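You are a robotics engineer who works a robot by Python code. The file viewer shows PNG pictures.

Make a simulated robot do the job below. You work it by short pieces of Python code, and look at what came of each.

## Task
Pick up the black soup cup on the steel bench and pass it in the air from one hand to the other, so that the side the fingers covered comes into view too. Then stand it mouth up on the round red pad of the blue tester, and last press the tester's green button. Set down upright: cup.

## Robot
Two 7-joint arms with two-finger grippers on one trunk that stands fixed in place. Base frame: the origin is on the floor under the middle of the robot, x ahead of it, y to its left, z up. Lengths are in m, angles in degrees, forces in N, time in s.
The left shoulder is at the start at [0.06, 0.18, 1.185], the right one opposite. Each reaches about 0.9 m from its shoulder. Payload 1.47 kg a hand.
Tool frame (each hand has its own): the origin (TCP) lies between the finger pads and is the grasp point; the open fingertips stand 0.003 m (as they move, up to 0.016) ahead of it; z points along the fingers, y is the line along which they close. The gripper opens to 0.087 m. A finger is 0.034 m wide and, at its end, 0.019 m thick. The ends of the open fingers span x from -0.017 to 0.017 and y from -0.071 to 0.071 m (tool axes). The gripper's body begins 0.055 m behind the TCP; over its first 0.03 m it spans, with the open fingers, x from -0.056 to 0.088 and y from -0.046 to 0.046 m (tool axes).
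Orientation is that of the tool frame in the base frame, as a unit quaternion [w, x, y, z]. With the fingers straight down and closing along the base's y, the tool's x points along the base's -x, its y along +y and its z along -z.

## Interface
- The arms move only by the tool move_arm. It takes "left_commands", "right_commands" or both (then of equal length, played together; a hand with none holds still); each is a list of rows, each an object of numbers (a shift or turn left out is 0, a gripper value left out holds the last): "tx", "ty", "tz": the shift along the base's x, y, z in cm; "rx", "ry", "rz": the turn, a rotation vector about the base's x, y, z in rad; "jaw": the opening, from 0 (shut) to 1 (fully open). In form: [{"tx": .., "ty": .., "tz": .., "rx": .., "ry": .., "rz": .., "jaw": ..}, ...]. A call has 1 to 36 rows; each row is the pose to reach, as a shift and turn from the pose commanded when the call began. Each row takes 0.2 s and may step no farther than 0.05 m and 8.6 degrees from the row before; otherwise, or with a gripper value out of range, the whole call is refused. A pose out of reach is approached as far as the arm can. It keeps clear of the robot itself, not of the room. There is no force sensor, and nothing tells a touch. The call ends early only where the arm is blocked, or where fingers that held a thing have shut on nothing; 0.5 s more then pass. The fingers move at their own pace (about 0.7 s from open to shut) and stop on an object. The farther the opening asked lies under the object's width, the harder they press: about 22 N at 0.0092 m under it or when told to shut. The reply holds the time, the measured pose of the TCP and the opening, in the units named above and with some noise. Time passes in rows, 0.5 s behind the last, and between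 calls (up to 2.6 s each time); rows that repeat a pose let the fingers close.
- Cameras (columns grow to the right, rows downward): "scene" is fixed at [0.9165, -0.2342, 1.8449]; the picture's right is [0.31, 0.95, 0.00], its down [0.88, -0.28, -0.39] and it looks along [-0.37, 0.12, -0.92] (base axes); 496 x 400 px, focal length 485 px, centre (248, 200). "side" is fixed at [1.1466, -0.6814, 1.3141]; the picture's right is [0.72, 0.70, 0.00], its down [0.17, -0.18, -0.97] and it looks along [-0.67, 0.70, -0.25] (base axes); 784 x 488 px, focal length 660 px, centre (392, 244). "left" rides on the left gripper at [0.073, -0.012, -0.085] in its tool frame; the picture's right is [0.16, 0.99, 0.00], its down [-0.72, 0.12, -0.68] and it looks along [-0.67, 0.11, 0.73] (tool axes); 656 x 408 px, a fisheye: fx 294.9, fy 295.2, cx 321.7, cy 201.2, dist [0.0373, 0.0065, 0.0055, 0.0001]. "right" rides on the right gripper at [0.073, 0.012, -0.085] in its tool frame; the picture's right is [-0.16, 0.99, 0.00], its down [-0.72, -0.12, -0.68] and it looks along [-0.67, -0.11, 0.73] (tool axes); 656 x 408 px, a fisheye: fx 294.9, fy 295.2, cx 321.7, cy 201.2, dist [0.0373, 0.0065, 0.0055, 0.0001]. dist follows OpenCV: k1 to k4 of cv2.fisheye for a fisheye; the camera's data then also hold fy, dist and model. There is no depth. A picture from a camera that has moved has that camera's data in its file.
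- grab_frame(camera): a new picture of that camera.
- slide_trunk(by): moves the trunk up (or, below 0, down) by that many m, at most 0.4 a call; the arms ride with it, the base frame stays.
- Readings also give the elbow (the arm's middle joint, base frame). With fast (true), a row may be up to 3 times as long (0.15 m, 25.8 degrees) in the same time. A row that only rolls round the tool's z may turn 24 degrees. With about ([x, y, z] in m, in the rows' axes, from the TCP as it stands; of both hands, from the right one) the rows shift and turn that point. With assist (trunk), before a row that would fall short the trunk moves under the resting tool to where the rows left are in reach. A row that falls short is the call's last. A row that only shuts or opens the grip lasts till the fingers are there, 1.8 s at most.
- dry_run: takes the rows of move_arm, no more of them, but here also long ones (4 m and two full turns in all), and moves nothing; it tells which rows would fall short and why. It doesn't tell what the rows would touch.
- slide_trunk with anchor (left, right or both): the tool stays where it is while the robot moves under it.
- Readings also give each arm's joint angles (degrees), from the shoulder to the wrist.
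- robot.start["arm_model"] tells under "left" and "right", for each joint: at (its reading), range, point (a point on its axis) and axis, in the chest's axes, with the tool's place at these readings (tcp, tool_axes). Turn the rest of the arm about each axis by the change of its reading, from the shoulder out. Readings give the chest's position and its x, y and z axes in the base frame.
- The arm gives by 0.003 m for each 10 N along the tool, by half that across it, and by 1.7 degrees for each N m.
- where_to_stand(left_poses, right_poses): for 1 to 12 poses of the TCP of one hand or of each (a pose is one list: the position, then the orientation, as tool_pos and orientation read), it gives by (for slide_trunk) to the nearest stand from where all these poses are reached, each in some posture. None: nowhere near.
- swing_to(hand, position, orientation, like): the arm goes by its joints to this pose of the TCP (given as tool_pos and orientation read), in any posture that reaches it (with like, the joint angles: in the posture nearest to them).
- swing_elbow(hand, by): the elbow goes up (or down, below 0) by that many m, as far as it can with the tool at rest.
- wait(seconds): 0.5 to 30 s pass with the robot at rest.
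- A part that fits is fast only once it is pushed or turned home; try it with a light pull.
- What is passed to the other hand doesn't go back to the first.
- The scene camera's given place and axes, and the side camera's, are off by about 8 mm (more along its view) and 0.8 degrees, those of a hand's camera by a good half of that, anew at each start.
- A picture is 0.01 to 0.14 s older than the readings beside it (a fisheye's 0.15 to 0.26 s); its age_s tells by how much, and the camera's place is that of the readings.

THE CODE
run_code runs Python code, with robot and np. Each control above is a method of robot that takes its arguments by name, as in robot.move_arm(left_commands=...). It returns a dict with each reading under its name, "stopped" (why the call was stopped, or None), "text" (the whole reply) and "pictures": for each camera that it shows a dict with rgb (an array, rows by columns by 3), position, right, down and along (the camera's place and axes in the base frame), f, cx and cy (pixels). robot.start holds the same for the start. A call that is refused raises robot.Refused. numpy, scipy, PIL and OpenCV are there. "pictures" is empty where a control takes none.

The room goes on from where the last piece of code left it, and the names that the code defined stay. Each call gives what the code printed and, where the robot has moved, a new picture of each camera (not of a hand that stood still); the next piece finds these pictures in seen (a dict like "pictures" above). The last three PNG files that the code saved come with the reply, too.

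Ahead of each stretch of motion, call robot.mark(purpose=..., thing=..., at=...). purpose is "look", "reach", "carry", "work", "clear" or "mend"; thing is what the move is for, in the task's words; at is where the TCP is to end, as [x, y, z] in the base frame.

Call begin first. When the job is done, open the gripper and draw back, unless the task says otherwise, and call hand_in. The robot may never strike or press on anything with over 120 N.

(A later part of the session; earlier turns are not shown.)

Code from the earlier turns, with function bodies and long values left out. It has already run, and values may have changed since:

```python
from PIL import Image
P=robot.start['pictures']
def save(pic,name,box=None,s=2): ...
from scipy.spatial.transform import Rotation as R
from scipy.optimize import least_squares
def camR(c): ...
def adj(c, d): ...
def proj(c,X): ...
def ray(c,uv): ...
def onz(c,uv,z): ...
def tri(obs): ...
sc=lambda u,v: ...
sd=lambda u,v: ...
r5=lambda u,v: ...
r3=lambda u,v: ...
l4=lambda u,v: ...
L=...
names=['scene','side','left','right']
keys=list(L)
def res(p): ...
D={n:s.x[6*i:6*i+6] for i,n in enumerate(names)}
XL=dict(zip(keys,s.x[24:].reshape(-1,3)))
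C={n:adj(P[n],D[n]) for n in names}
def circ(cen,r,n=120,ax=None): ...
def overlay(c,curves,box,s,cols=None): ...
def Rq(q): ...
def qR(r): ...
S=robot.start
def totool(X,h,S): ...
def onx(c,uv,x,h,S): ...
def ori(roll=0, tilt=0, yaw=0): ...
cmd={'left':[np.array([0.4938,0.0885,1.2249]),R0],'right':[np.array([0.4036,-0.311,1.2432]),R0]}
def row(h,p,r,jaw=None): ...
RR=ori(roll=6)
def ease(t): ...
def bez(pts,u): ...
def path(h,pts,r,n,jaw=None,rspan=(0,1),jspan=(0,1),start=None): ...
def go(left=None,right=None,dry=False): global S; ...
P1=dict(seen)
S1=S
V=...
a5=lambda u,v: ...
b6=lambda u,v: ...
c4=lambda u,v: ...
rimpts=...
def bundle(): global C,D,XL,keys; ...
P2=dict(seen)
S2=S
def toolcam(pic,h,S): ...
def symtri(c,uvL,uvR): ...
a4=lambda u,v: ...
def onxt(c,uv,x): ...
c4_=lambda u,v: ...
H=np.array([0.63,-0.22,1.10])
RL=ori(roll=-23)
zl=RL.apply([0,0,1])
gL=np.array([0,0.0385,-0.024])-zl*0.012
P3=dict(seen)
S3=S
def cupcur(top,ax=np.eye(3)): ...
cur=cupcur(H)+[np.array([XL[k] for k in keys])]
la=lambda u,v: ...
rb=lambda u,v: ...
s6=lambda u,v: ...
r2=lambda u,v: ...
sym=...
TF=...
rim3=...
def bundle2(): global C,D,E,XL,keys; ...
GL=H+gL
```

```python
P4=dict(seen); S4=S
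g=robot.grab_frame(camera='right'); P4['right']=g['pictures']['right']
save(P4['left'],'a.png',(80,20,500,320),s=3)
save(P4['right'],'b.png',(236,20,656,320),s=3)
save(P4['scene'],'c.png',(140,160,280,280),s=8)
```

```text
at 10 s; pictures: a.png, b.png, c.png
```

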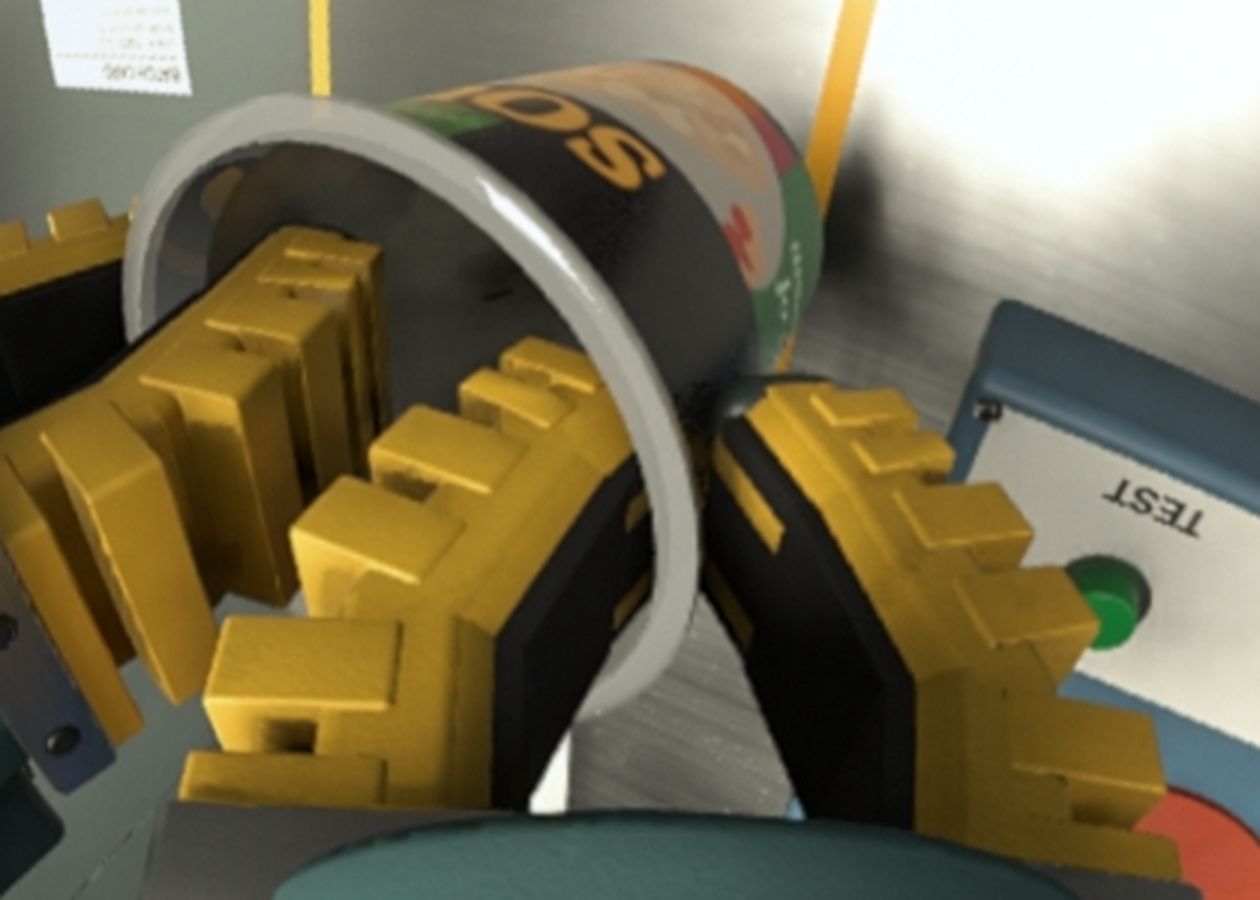

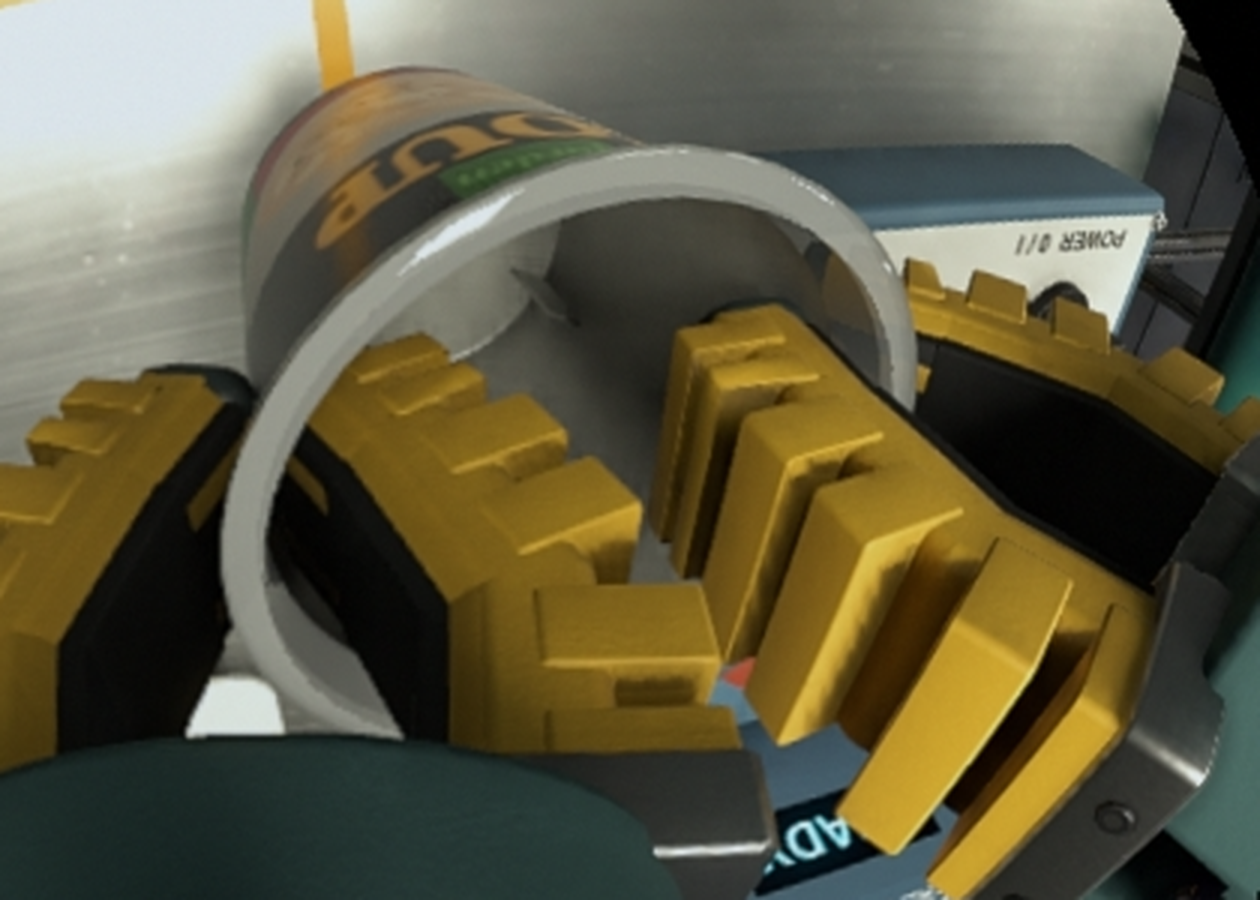

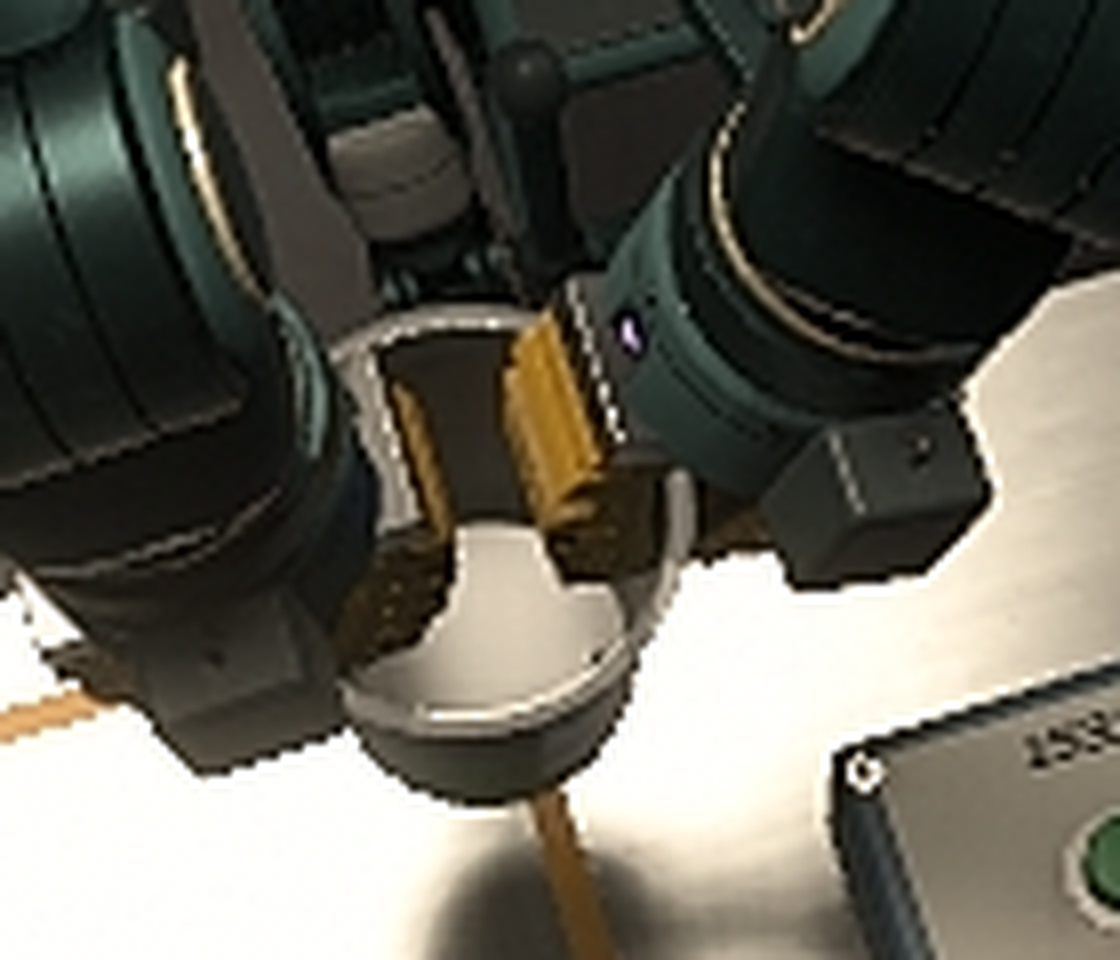

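```python
p0=cmd['right'][0].copy(); wR=p0+[0,-0.07,0.09]
robot.mark(purpose='clear',thing='black soup cup',at=[float(x) for x in wR])
go(right=[(p0,RR,0.28)]+path('right',[p0+[0,-.007,.045],p0+[0,-.017,.085],wR],RR,7))
```

```text
None
t: 12.8
left_tool_pos: [0.6295, -0.1784, 1.0856]
left_orientation: [0.0, 0.0, 0.98, -0.198]
left_grip_width: 0.0
left_joint angles: [-23.2, 62.9, 7.9, 61.3, -5.4, 54.8, 29.7]
left_elbow: [0.3731, 0.0925, 1.3577]
right_tool_pos: [0.6294, -0.3306, 1.1731]
right_orientation: [0.001, 0.0, 0.999, 0.053]
right_grip_width: 0.0264
right_joint angles: [7.4, 35.8, -4.1, 68.4, -11.9, 73.5, -7.5]
right_elbow: [0.3028, -0.3018, 1.4299]
right joints allow a turn about the tool's z of: [210.0, -180.0]
trunk travel left (down, up): [-0.184, 0.046]
chest position: [0.0303, -0.0006, 1.1837]
chest axes: [[1.0, 0.0, 0.0001], [0.0, 1.0, 0.0], [-0.0001, 0.0, 1.0]]
at 13 s; pictures: scene, right, side
```

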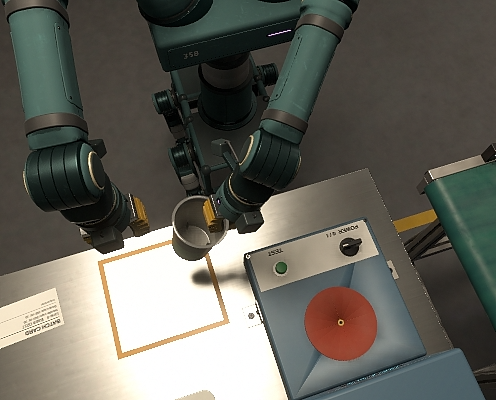

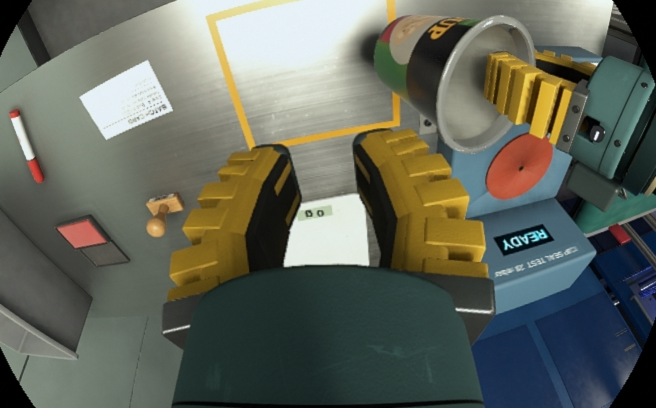

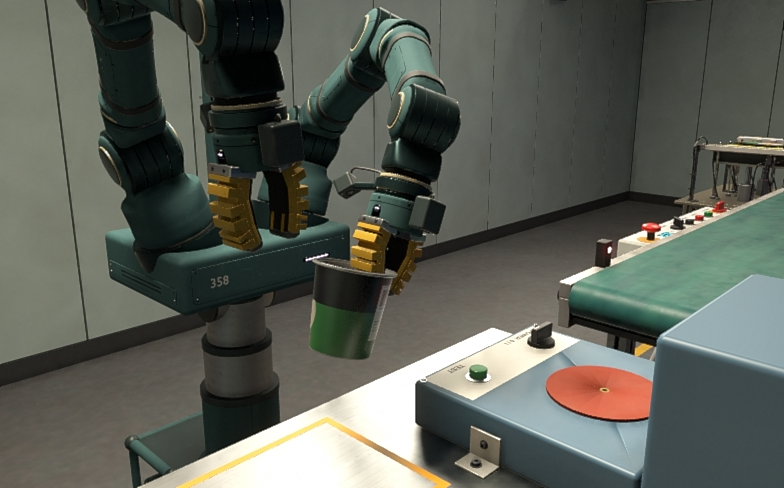

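```python
P5=dict(seen); S5=S
g=robot.grab_frame(camera='left'); P5['left']=g['pictures']['left']; print(g.get('t'))
piv=np.array(S5['left_tool_pos'])+zl*.012
def swung(a):
    Q=R.from_euler('x',-a,degrees=True); return piv+Q.apply(H-piv),Q.as_matrix()
cur=cupcur(*swung(12))
Image.fromarray(overlay(adj(P5['left'],D['left']),cur,(80,20,440,280),4)).save('a.png')
Image.fromarray(overlay(adj(P5['right'],D['right']),cur,(350,0,600,180),6)).save('b.png')
Image.fromarray(np.hstack([overlay(adj(P5['side'],D['side']),cur,(295,240,425,370),7),overlay(adj(P5['scene'],D['scene']),cur,(160,180,251,271),10)])).save('c.png')
```

```text
None
at 13 s; pictures: a.png, b.png, c.png
```

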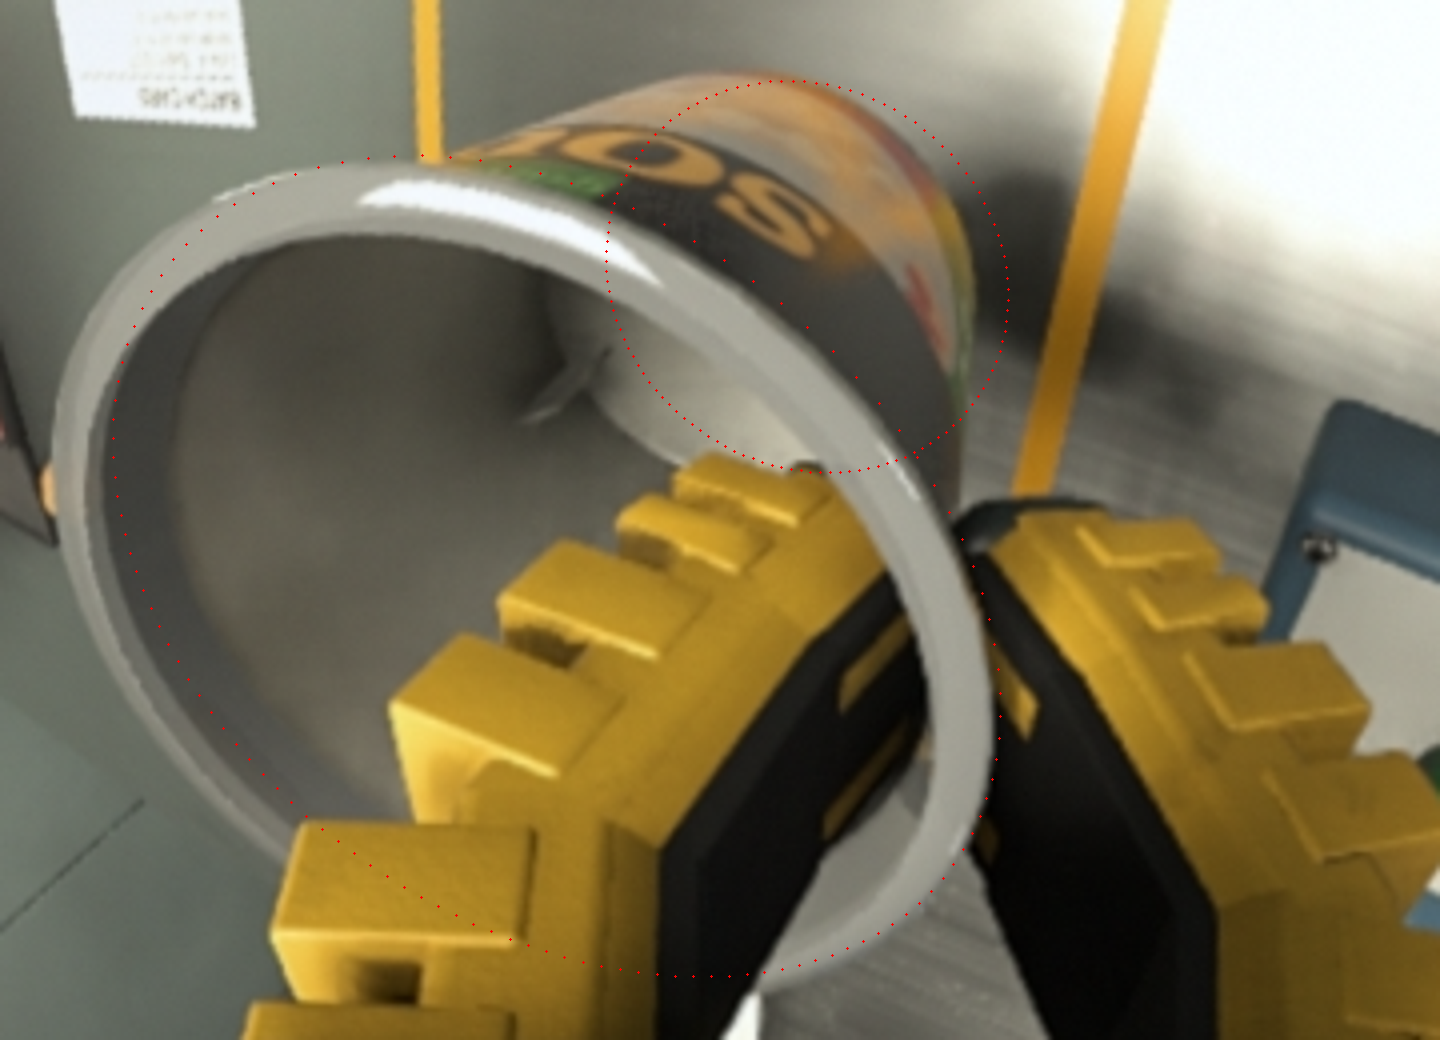

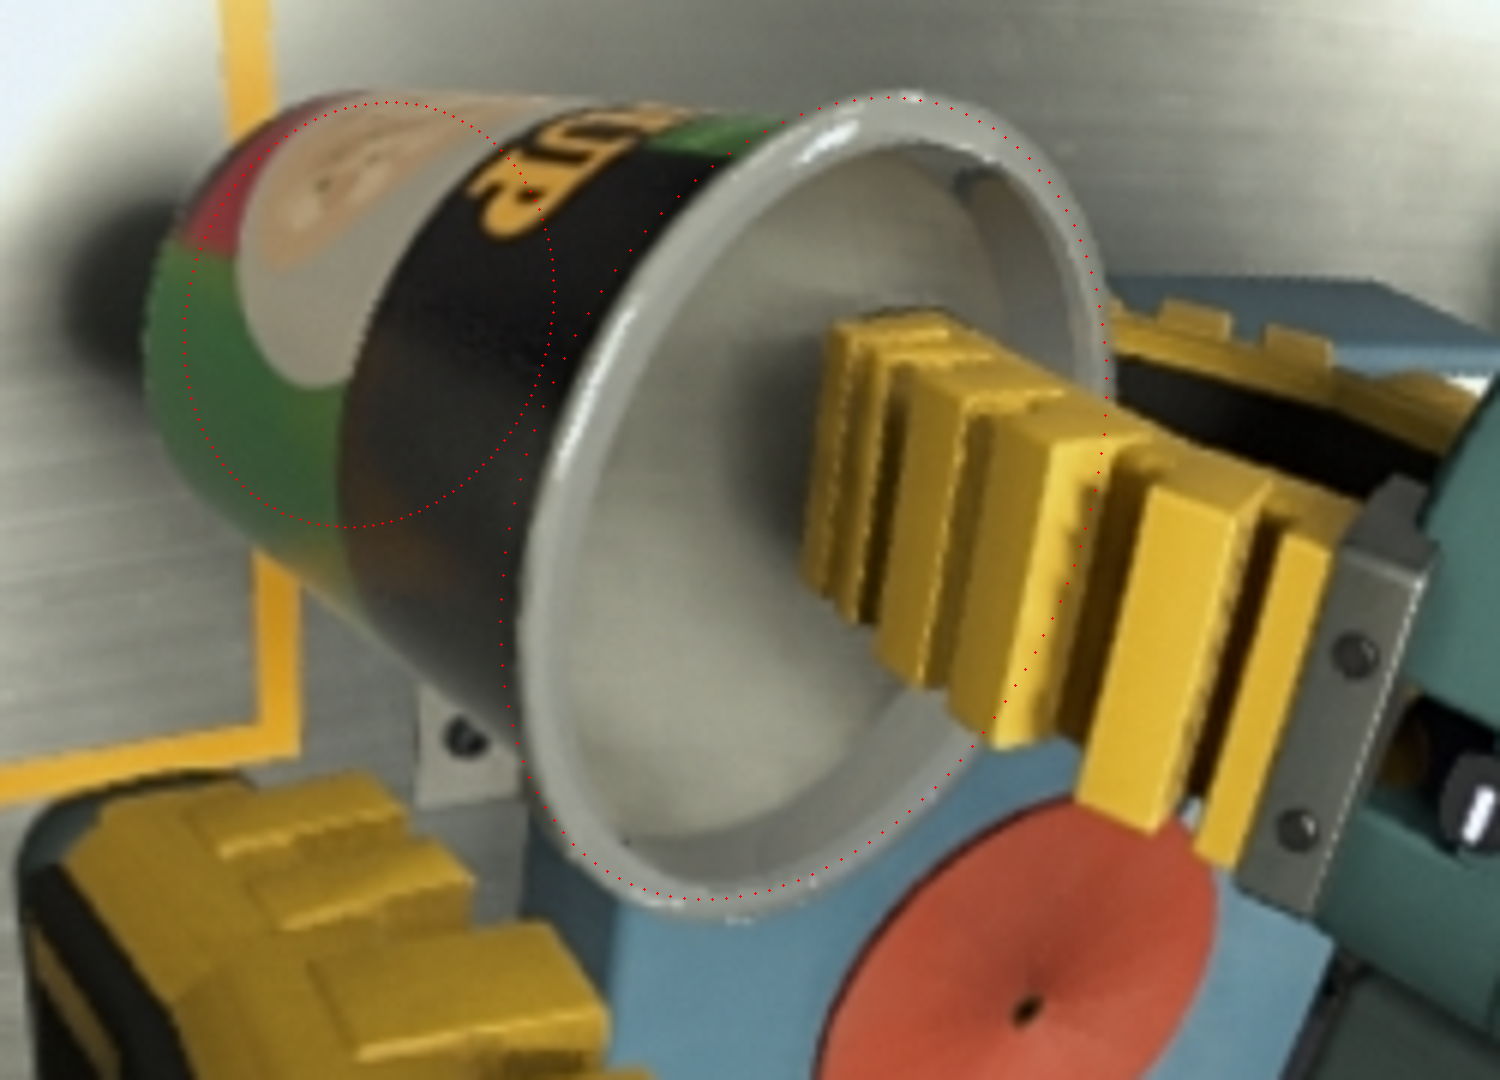

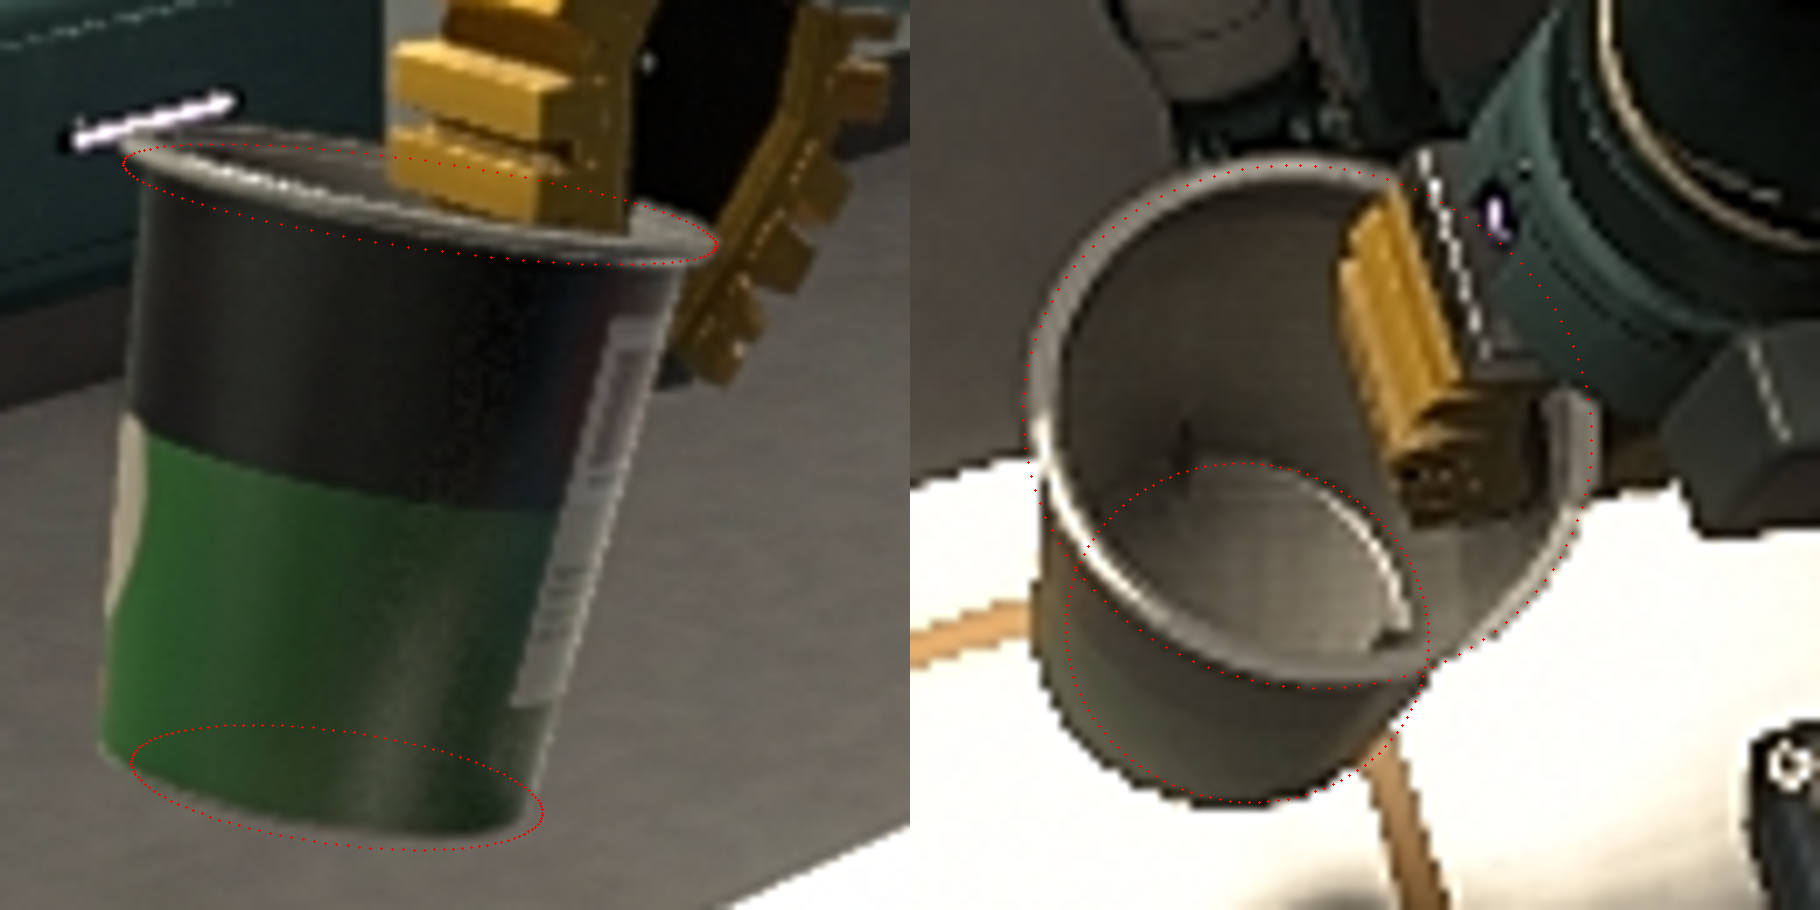

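```python
from scipy.spatial import ConvexHull
def hd(pts,q):
    eq=ConvexHull(pts).equations; return (np.array(q)@eq[:,:2].T+eq[:,2]).max(1)
def fitcup(obs,x0,shape=None):
    def un(p):
        ax=R.from_rotvec([p[3],p[4],0]).as_matrix(); sh=p[5:] if shape is None else shape
        return p[:3],ax,sh
    def res(p):
        top,ax,(rr,rb_,rt,h)=un(p); r=[]
        for c,rp,bp in obs:
            sc_=np.linalg.norm(top-c['position'])/c['f']*1000
            if len(rp): r+=list(hd(np.vstack([proj(c,circ(top-ax[:,2]*d,rr,90,ax)[:-1]) for d in (.001,.003)]),rp)*sc_)
            if len(bp): r+=list(hd(np.vstack([proj(c,circ(top-ax[:,2]*.01,rt,90,ax)[:-1]),proj(c,circ(top-ax[:,2]*h,rb_,90,ax)[:-1])]),bp)*sc_)
        return np.array(r)
    s=least_squares(res,np.r_[x0,[.047,.034,.042,.097] if shape is None else []],x_scale=.01,diff_step=None)
    print('rms mm',np.sqrt(np.mean(s.fun**2)).round(2)); return un(s.x)
def px(pts,o,s): return np.array(pts,float)/s+o
lrim=px([(52,470),(80,330),(150,240),(260,178),(400,162),(520,180),(640,228),(760,310),(870,415),(950,530),(995,720),(970,850),(880,945),(780,985),(80,610),(150,735),(270,860)],(80,20),4)
lbase=px([(760,72),(850,105),(930,180),(975,290),(450,152),(600,100),(962,480)],(80,20),4)
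obs=[(adj(P5['left'],D['left']),lrim,lbase),
(adj(P5['right'],D['right']),px([(517,620),(540,460),(600,325),(700,190),(800,118),(900,90),(1000,118),(1080,210),(1113,340),(540,800),(620,890),(730,922),(850,868),(960,770)],(350,0),6),px([(143,350),(165,245),(230,155),(320,100),(165,450),(550,97),(750,113),(300,585),(480,705)],(350,0),6)),
(adj(P5['side'],D['side']),px([(120,148),(720,243)],(295,240),7),px([(103,748),(180,795),(300,826),(430,836),(510,825),(140,220),(120,480),(680,290),(610,530),(545,770)],(295,240),7)),
(adj(P5['scene'],D['scene']),px([(1029-910,400),(1290-910,152),(1602-910,440),(1330-910,682)],(160,180),10),px([(1032-910,620),(1100-910,755),(1230-910,808)],(160,180),10))]
top,ax,shape=fitcup(obs,np.r_[swung(15)[0],-.26,0])
print(top,ax[:,2],np.degrees(np.arccos(ax[2,2])),shape)
Rt=Rq(S5['left_orientation'])
topT=totool(top,'left',S5); axT=Rt.inv().apply(ax[:,2]); print(topT,axT,np.degrees(np.arctan2(axT[1],-axT[2])))
baseT=topT-axT*shape[3]; print(baseT)
```

```text
rms mm 0.81
[ 0.62986216 -0.21403228  1.11056013] [0.00347247 0.25740683 0.96629688] 14.917636889771881 [0.04753384 0.03438824 0.04311024 0.09784424]
[-0.00036216 -0.04252768 -0.00916862] [-0.00347247 -0.13793297 -0.99043548] -7.928301963586267
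[-0.00002239 -0.02903174  0.08773978]
at 13 s; pictures: none, as the robot has not moved
```

```python
padC=np.array([0.8385,-0.0213,0.9628])
pivT=np.array([0,0,0.012]); rho0=7.9
def placeplan(yaw,delta,th0,rho1,n=4):
    Y=R.from_euler('z',yaw,degrees=True); u=Y.apply([0,1,0]); e=padC+(delta+0.0335)*u
    Ru=Y*ori(roll=-rho0)
    edgeT=baseT+Ru.inv().apply(u)*0.0335
    out=[]
    for k in np.linspace(0,1,n+1):
        th=th0*(1-k); Rc=Y*ori(roll=-(rho0+th)); pv=e+Rc.apply(pivT-edgeT)
        Rh=Y*ori(roll=-((rho0+th0)*(1-k)+rho1*k)); out.append((pv-Rh.apply(pivT),Rh,None))
    return out
sh=np.array([0.0604,0.179,1.184])
for th0,rho1 in ((6,17.5),(7,18),(8,19),(9,20)):
    pl=placeplan(75,0.004,th0,rho1)
    hov=pl[0][0]+[0,0,.015]
    rows=path('left',[(cmd['left'][0]+hov)/2+[0,0,.02],hov+[-.015,-.015,.035],hov],pl[0][1],18)+pl
    print(th0,rho1,[round(float(np.linalg.norm(p-r.apply([0,0,.1924])-sh)),4) for p,r,_ in rows[-10:]],pl[0][0].round(4),pl[-1][0].round(4))
    go(left=rows,dry=True)
```

```text
6 17.5 [0.6957, 0.7008, 0.7042, 0.706, 0.7066, 0.7054, 0.7041, 0.7028, 0.7015, 0.7003] [ 0.7869 -0.0075  1.0445] [ 0.7933 -0.0092  1.0453]
every row is in reach
7 18 [0.6913, 0.6962, 0.6995, 0.7013, 0.7018, 0.7007, 0.7001, 0.6996, 0.6991, 0.6985] [ 0.7855 -0.0071  1.0442] [ 0.7932 -0.0092  1.0452]
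every row is in reach
8 19 [0.687, 0.6917, 0.6949, 0.6966, 0.6971, 0.6959, 0.6957, 0.6955, 0.6953, 0.6951] [ 0.7841 -0.0068  1.0439] [ 0.793  -0.0091  1.0452]
every row is in reach
9 20 [0.6828, 0.6872, 0.6903, 0.6919, 0.6923, 0.6912, 0.6913, 0.6914, 0.6915, 0.6917] [ 0.7828 -0.0064  1.0436] [ 0.7928 -0.0091  1.0451]
every row is in reach
at 13 s; pictures: scene, side
```

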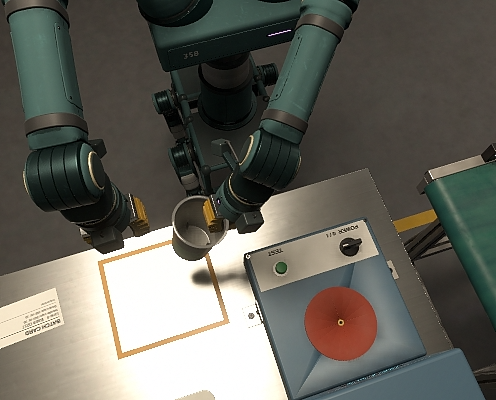

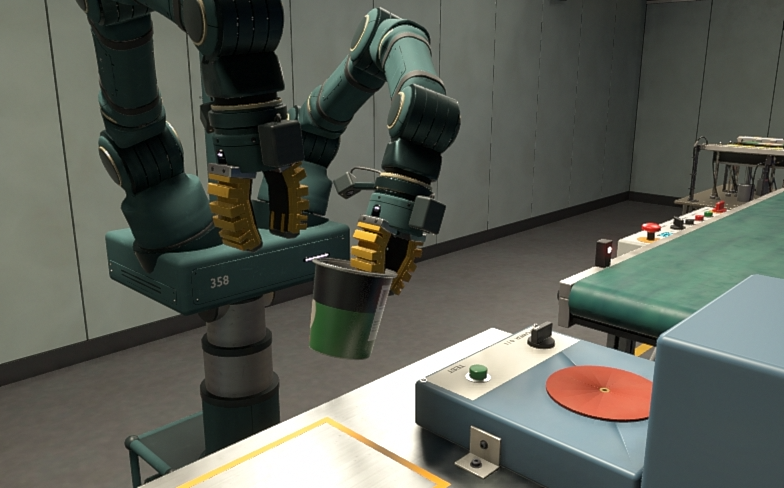

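```python
pl=placeplan(75,0.004,8,19)
hov=pl[0][0]+[0,0,.014]
rows=path('left',[(cmd['left'][0]+hov)/2+[0,0,.02],hov+[-.015,-.015,.035],hov],pl[0][1],18)
low=[]
for p,r,_ in rows:
    b=p+r.apply(baseT); a=r.apply(axT); low.append((round(float(np.linalg.norm(b[:2]-XL['button'][:2])),3),round(float(b[2]-.034*np.hypot(a[0],a[1])),3)))
print(low)
assert all(z>0.99 for d,z in low if d<0.07)
robot.mark(purpose='carry',thing='black soup cup',at=[float(x) for x in pl[-1][0]])
go(left=rows); print(hov,qR(pl[0][1]))
```

```text
[(0.166, 1.009), (0.16, 1.009), (0.149, 1.009), (0.136, 1.01), (0.119, 1.01), (0.101, 1.01), (0.081, 1.01), (0.064, 1.01), (0.053, 1.01), (0.054, 1.008), (0.066, 1.006), (0.083, 1.003), (0.101, 0.999), (0.116, 0.994), (0.128, 0.988), (0.136, 0.982), (0.14, 0.978), (0.142, 0.977)]
None
t: 16.7
left_tool_pos: [0.7858, -0.0071, 1.0566]
left_orientation: [0.084, -0.603, 0.785, -0.112]
left_grip_width: 0.0
left_joint angles: [-19.3, 77.8, -18.4, 27.7, -1.2, 64.4, 89.7]
left_elbow: [0.4086, 0.0886, 1.2613]
right_tool_pos: [0.6297, -0.3303, 1.173]
right_orientation: [0.001, 0.0, 0.999, 0.053]
right_grip_width: 0.0264
right_joint angles: [7.4, 35.8, -4.1, 68.4, -11.9, 73.5, -7.5]
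right_elbow: [0.3028, -0.3018, 1.4299]
left joints allow a turn about the tool's z of: [270.0, -90.0]
trunk travel left (down, up): [-0.184, 0.046]
chest position: [0.0305, -0.0006, 1.1837]
chest axes: [[1.0, 0.0, -0.0001], [0.0, 1.0, 0.0], [0.0001, 0.0, 1.0]]
[ 0.78412788 -0.00675422  1.05789176] [0.08419710909740698, -0.6029107100295856, 0.7857285348682628, -0.10972780889561988]
at 17 s; pictures: scene, left, side
```

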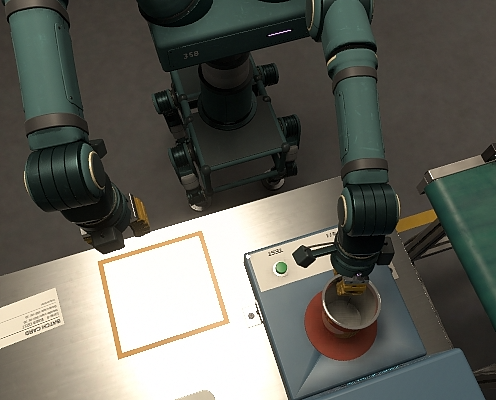

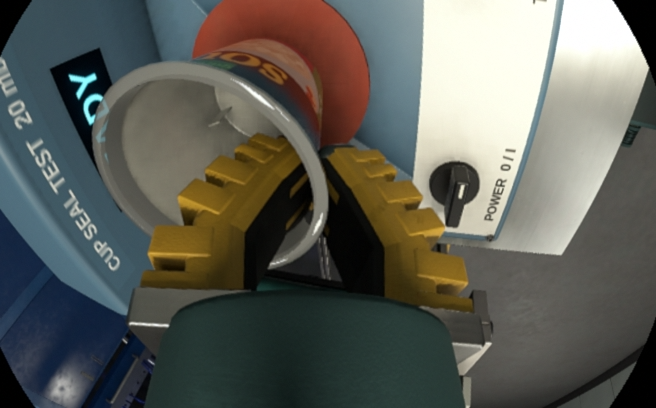

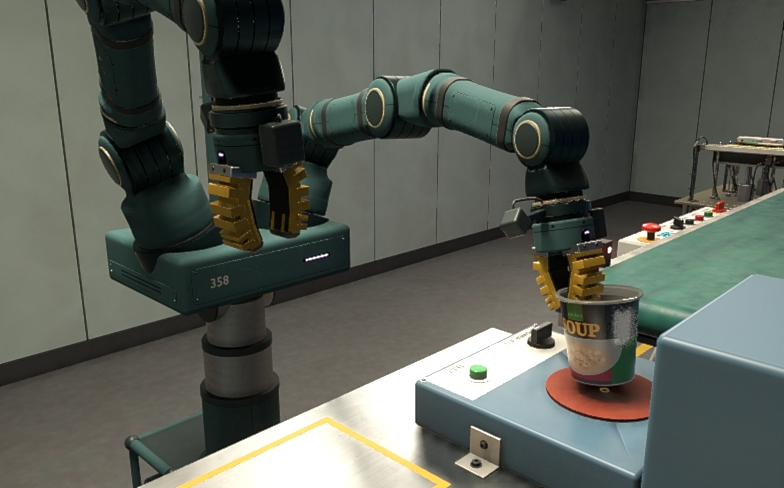

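```python
P6=dict(seen); S6=S
g=robot.grab_frame(camera='right'); P6['right']=g['pictures']['right']
Rt=Rq(S6['left_orientation']); top=Rt.apply(topT)+S6['left_tool_pos']; a=Rt.apply(axT)
def axof(a):
    v=np.cross([0,0,1],a); return R.from_rotvec(v/np.linalg.norm(v)*np.arcsin(np.linalg.norm(v))).as_matrix()
def cupcur(top,ax=np.eye(3)):
    top=np.array(top); return [circ(top-ax[:,2]*.002,0.0475,ax=ax),circ(top-ax[:,2]*.0978,0.0344,ax=ax)]
cur=cupcur(top,axof(a))+[circ(padC,0.065),np.array([padC])]
print(top,a)
Image.fromarray(overlay(adj(P6['left'],D['left']),cur,(80,0,440,280),4)).save('a.png')
Image.fromarray(overlay(adj(P6['right'],D['right']),cur,(470,110,620,260),7)).save('b.png')
Image.fromarray(np.hstack([overlay(adj(P6['side'],D['side']),cur,(525,275,675,425),6),overlay(adj(P6['scene'],D['scene']),cur,(295,268,395,368),9)])).save('c.png')
```

```text
[ 0.82292809 -0.01658209  1.07720082] [-0.13559204  0.04311317  0.98982627]
at 17 s; pictures: a.png, b.png, c.png
```

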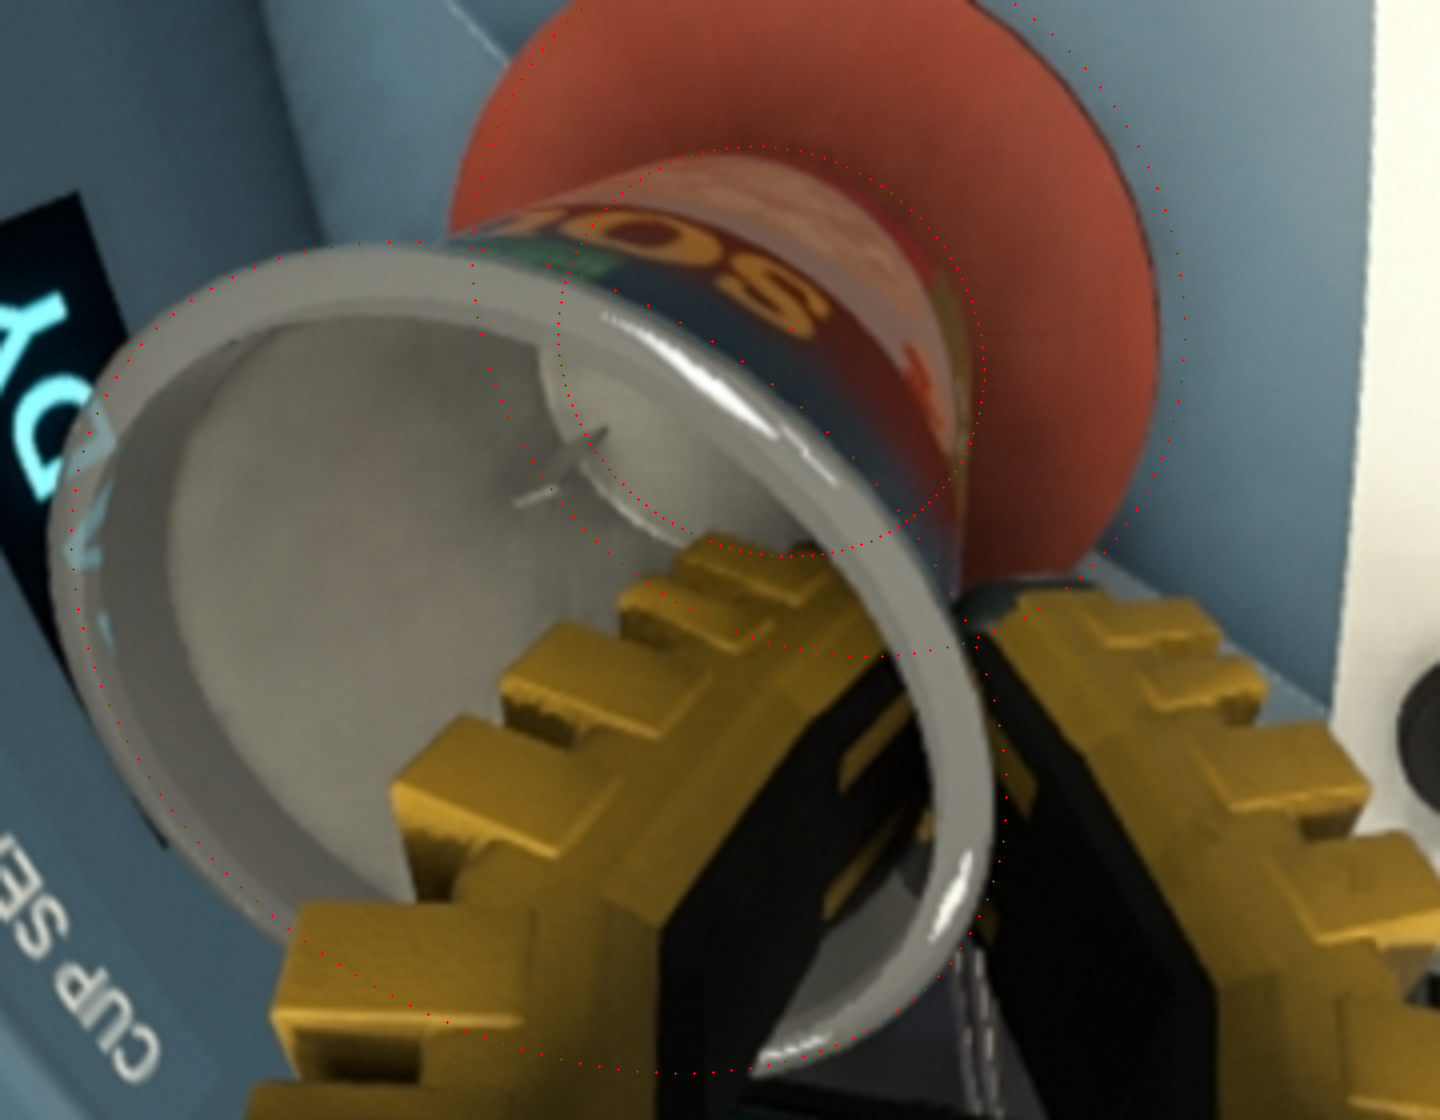

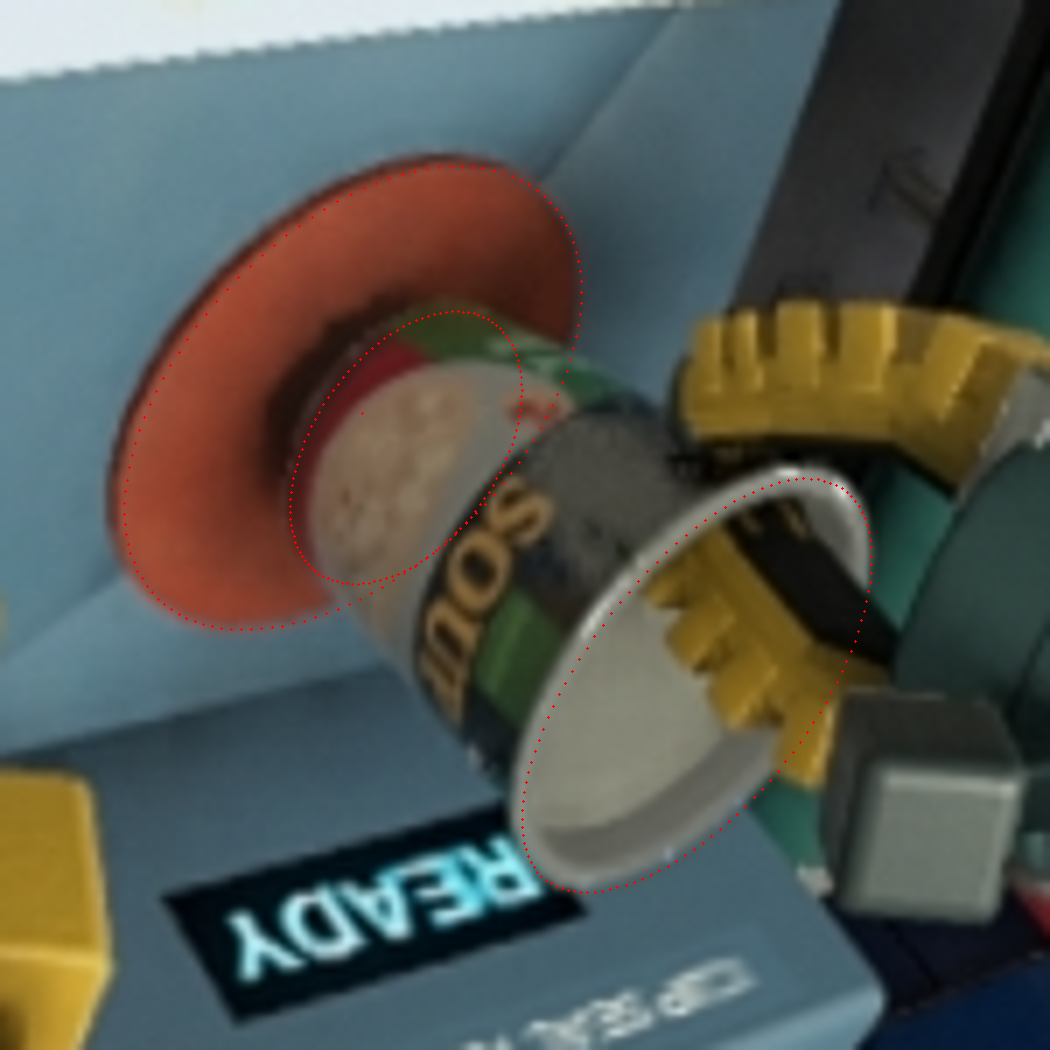

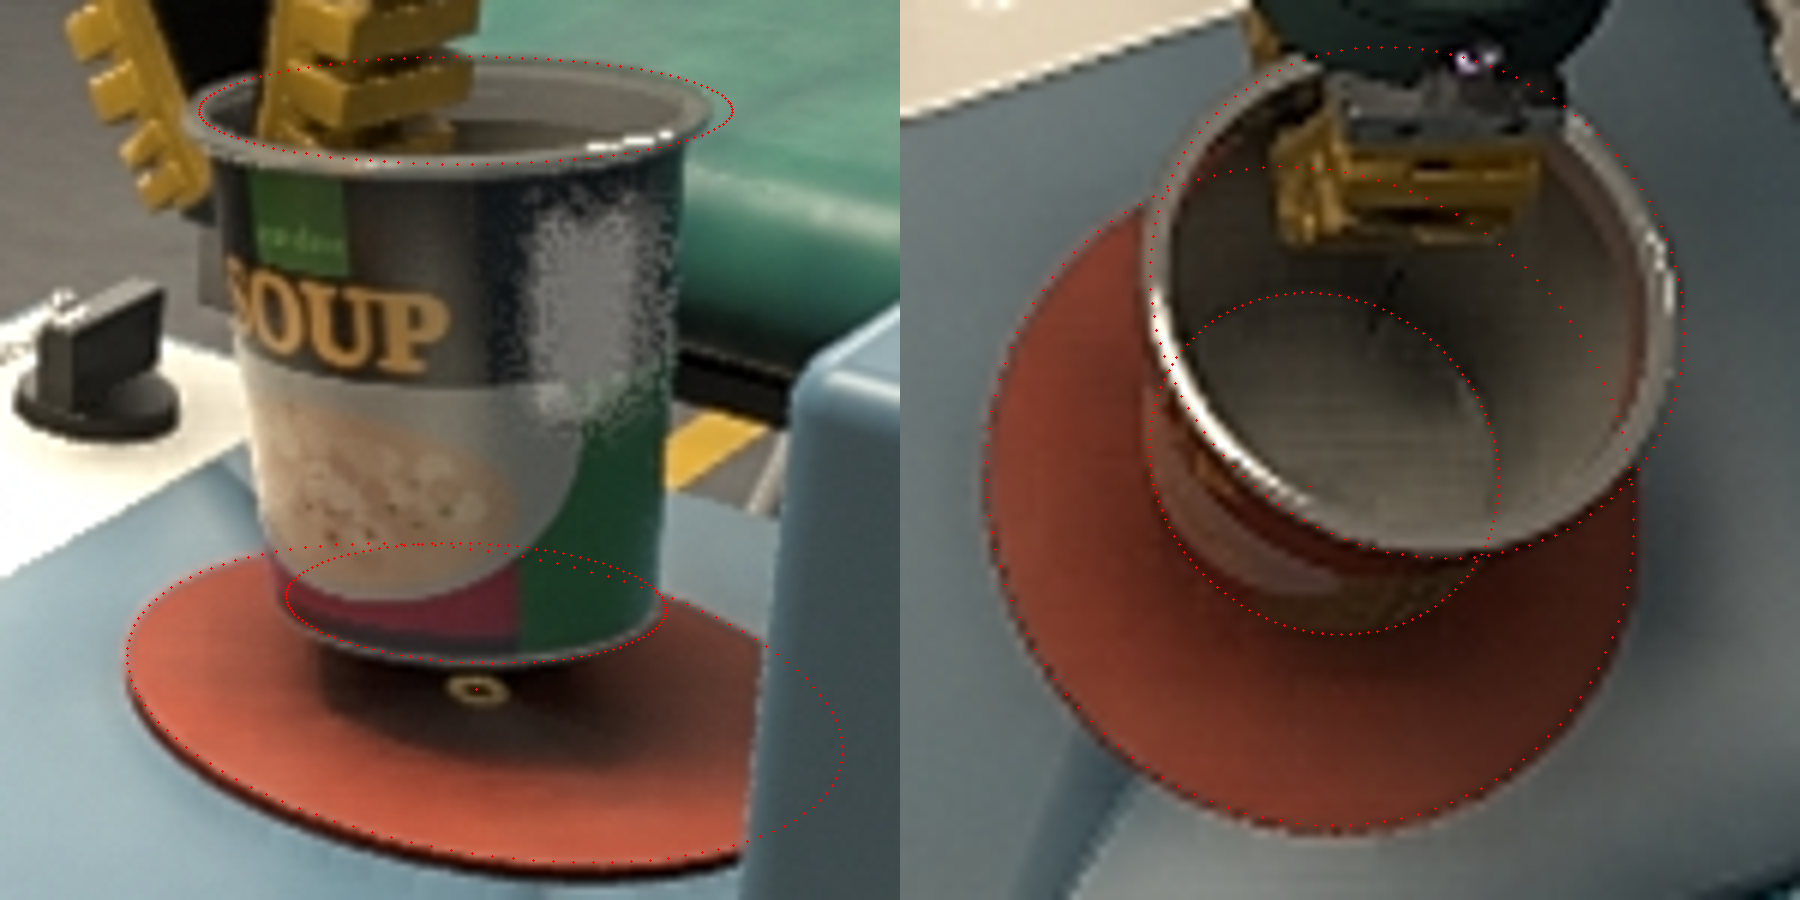

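```python
robot.mark(purpose='carry',thing='black soup cup',at=[float(x) for x in pl[-1][0]])
go(left=path('left',[pl[0][0]],pl[0][1],4)+[(p-[0,0,.0005],r,j) for p,r,j in pl[1:]])
print(pl[-1][0])
```

```text
None
t: 18.7
left_tool_pos: [0.793, -0.0097, 1.046]
left_orientation: [0.099, -0.601, 0.782, -0.131]
left_grip_width: 0.0004
left_joint angles: [-19.3, 77.7, -18.4, 30.3, -1.2, 58.9, 89.7]
left_elbow: [0.4049, 0.0937, 1.2639]
right_tool_pos: [0.6292, -0.3302, 1.1733]
right_orientation: [0.001, 0.0, 0.999, 0.053]
right_grip_width: 0.0264
right_joint angles: [7.4, 35.8, -4.1, 68.4, -11.9, 73.5, -7.5]
right_elbow: [0.3028, -0.3018, 1.4299]
left joints allow a turn about the tool's z of: [270.0, -90.0]
trunk travel left (down, up): [-0.184, 0.046]
chest position: [0.03, -0.0006, 1.1837]
chest axes: [[1.0, 0.0, 0.0003], [0.0, 1.0, 0.0], [-0.0003, 0.0, 1.0]]
[ 0.79302513 -0.00913823  1.04517694]
at 19 s; pictures: scene, left, side
```

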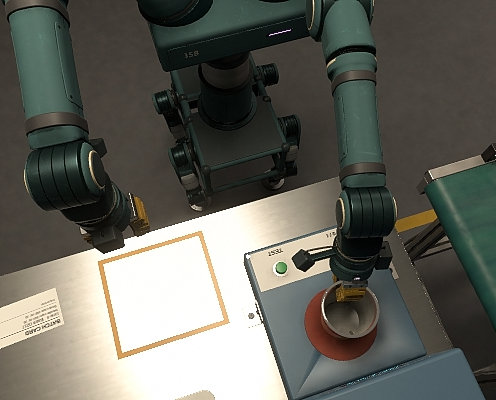

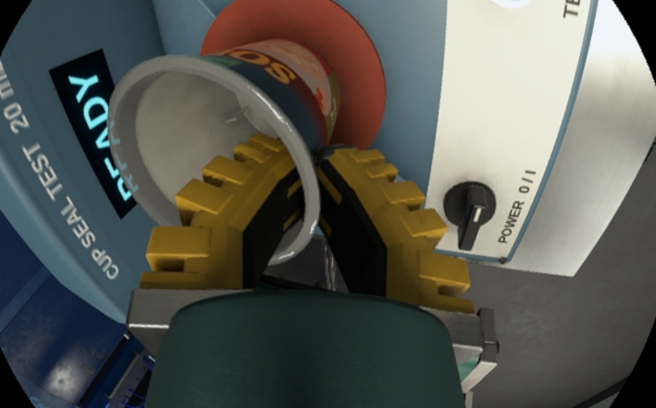

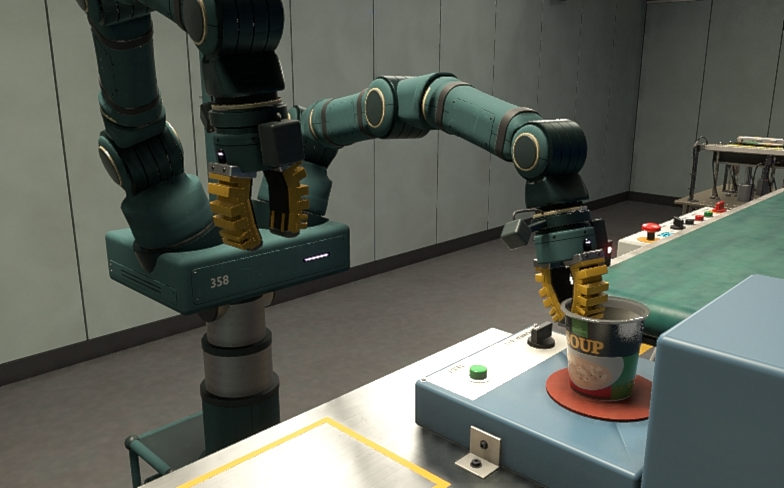

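```python
P7=dict(seen); S7=S
g=robot.grab_frame(camera='right'); P7['right']=g['pictures']['right']
u=R.from_euler('z',75,degrees=True).apply([0,1,0])
cur=cupcur(padC+u*.004+[0,0,.0978])+[circ(padC,0.065)]
Image.fromarray(overlay(adj(P7['left'],D['left']),cur,(80,0,440,280),4)).save('a.png')
Image.fromarray(overlay(adj(P7['right'],D['right']),cur,(470,110,620,260),7)).save('b.png')
Image.fromarray(np.hstack([overlay(adj(P7['side'],D['side']),cur,(525,275,675,425),6),overlay(adj(P7['scene'],D['scene']),cur,(295,268,395,368),9)])).save('c.png')
```

```text
at 19 s; pictures: a.png, b.png, c.png
```

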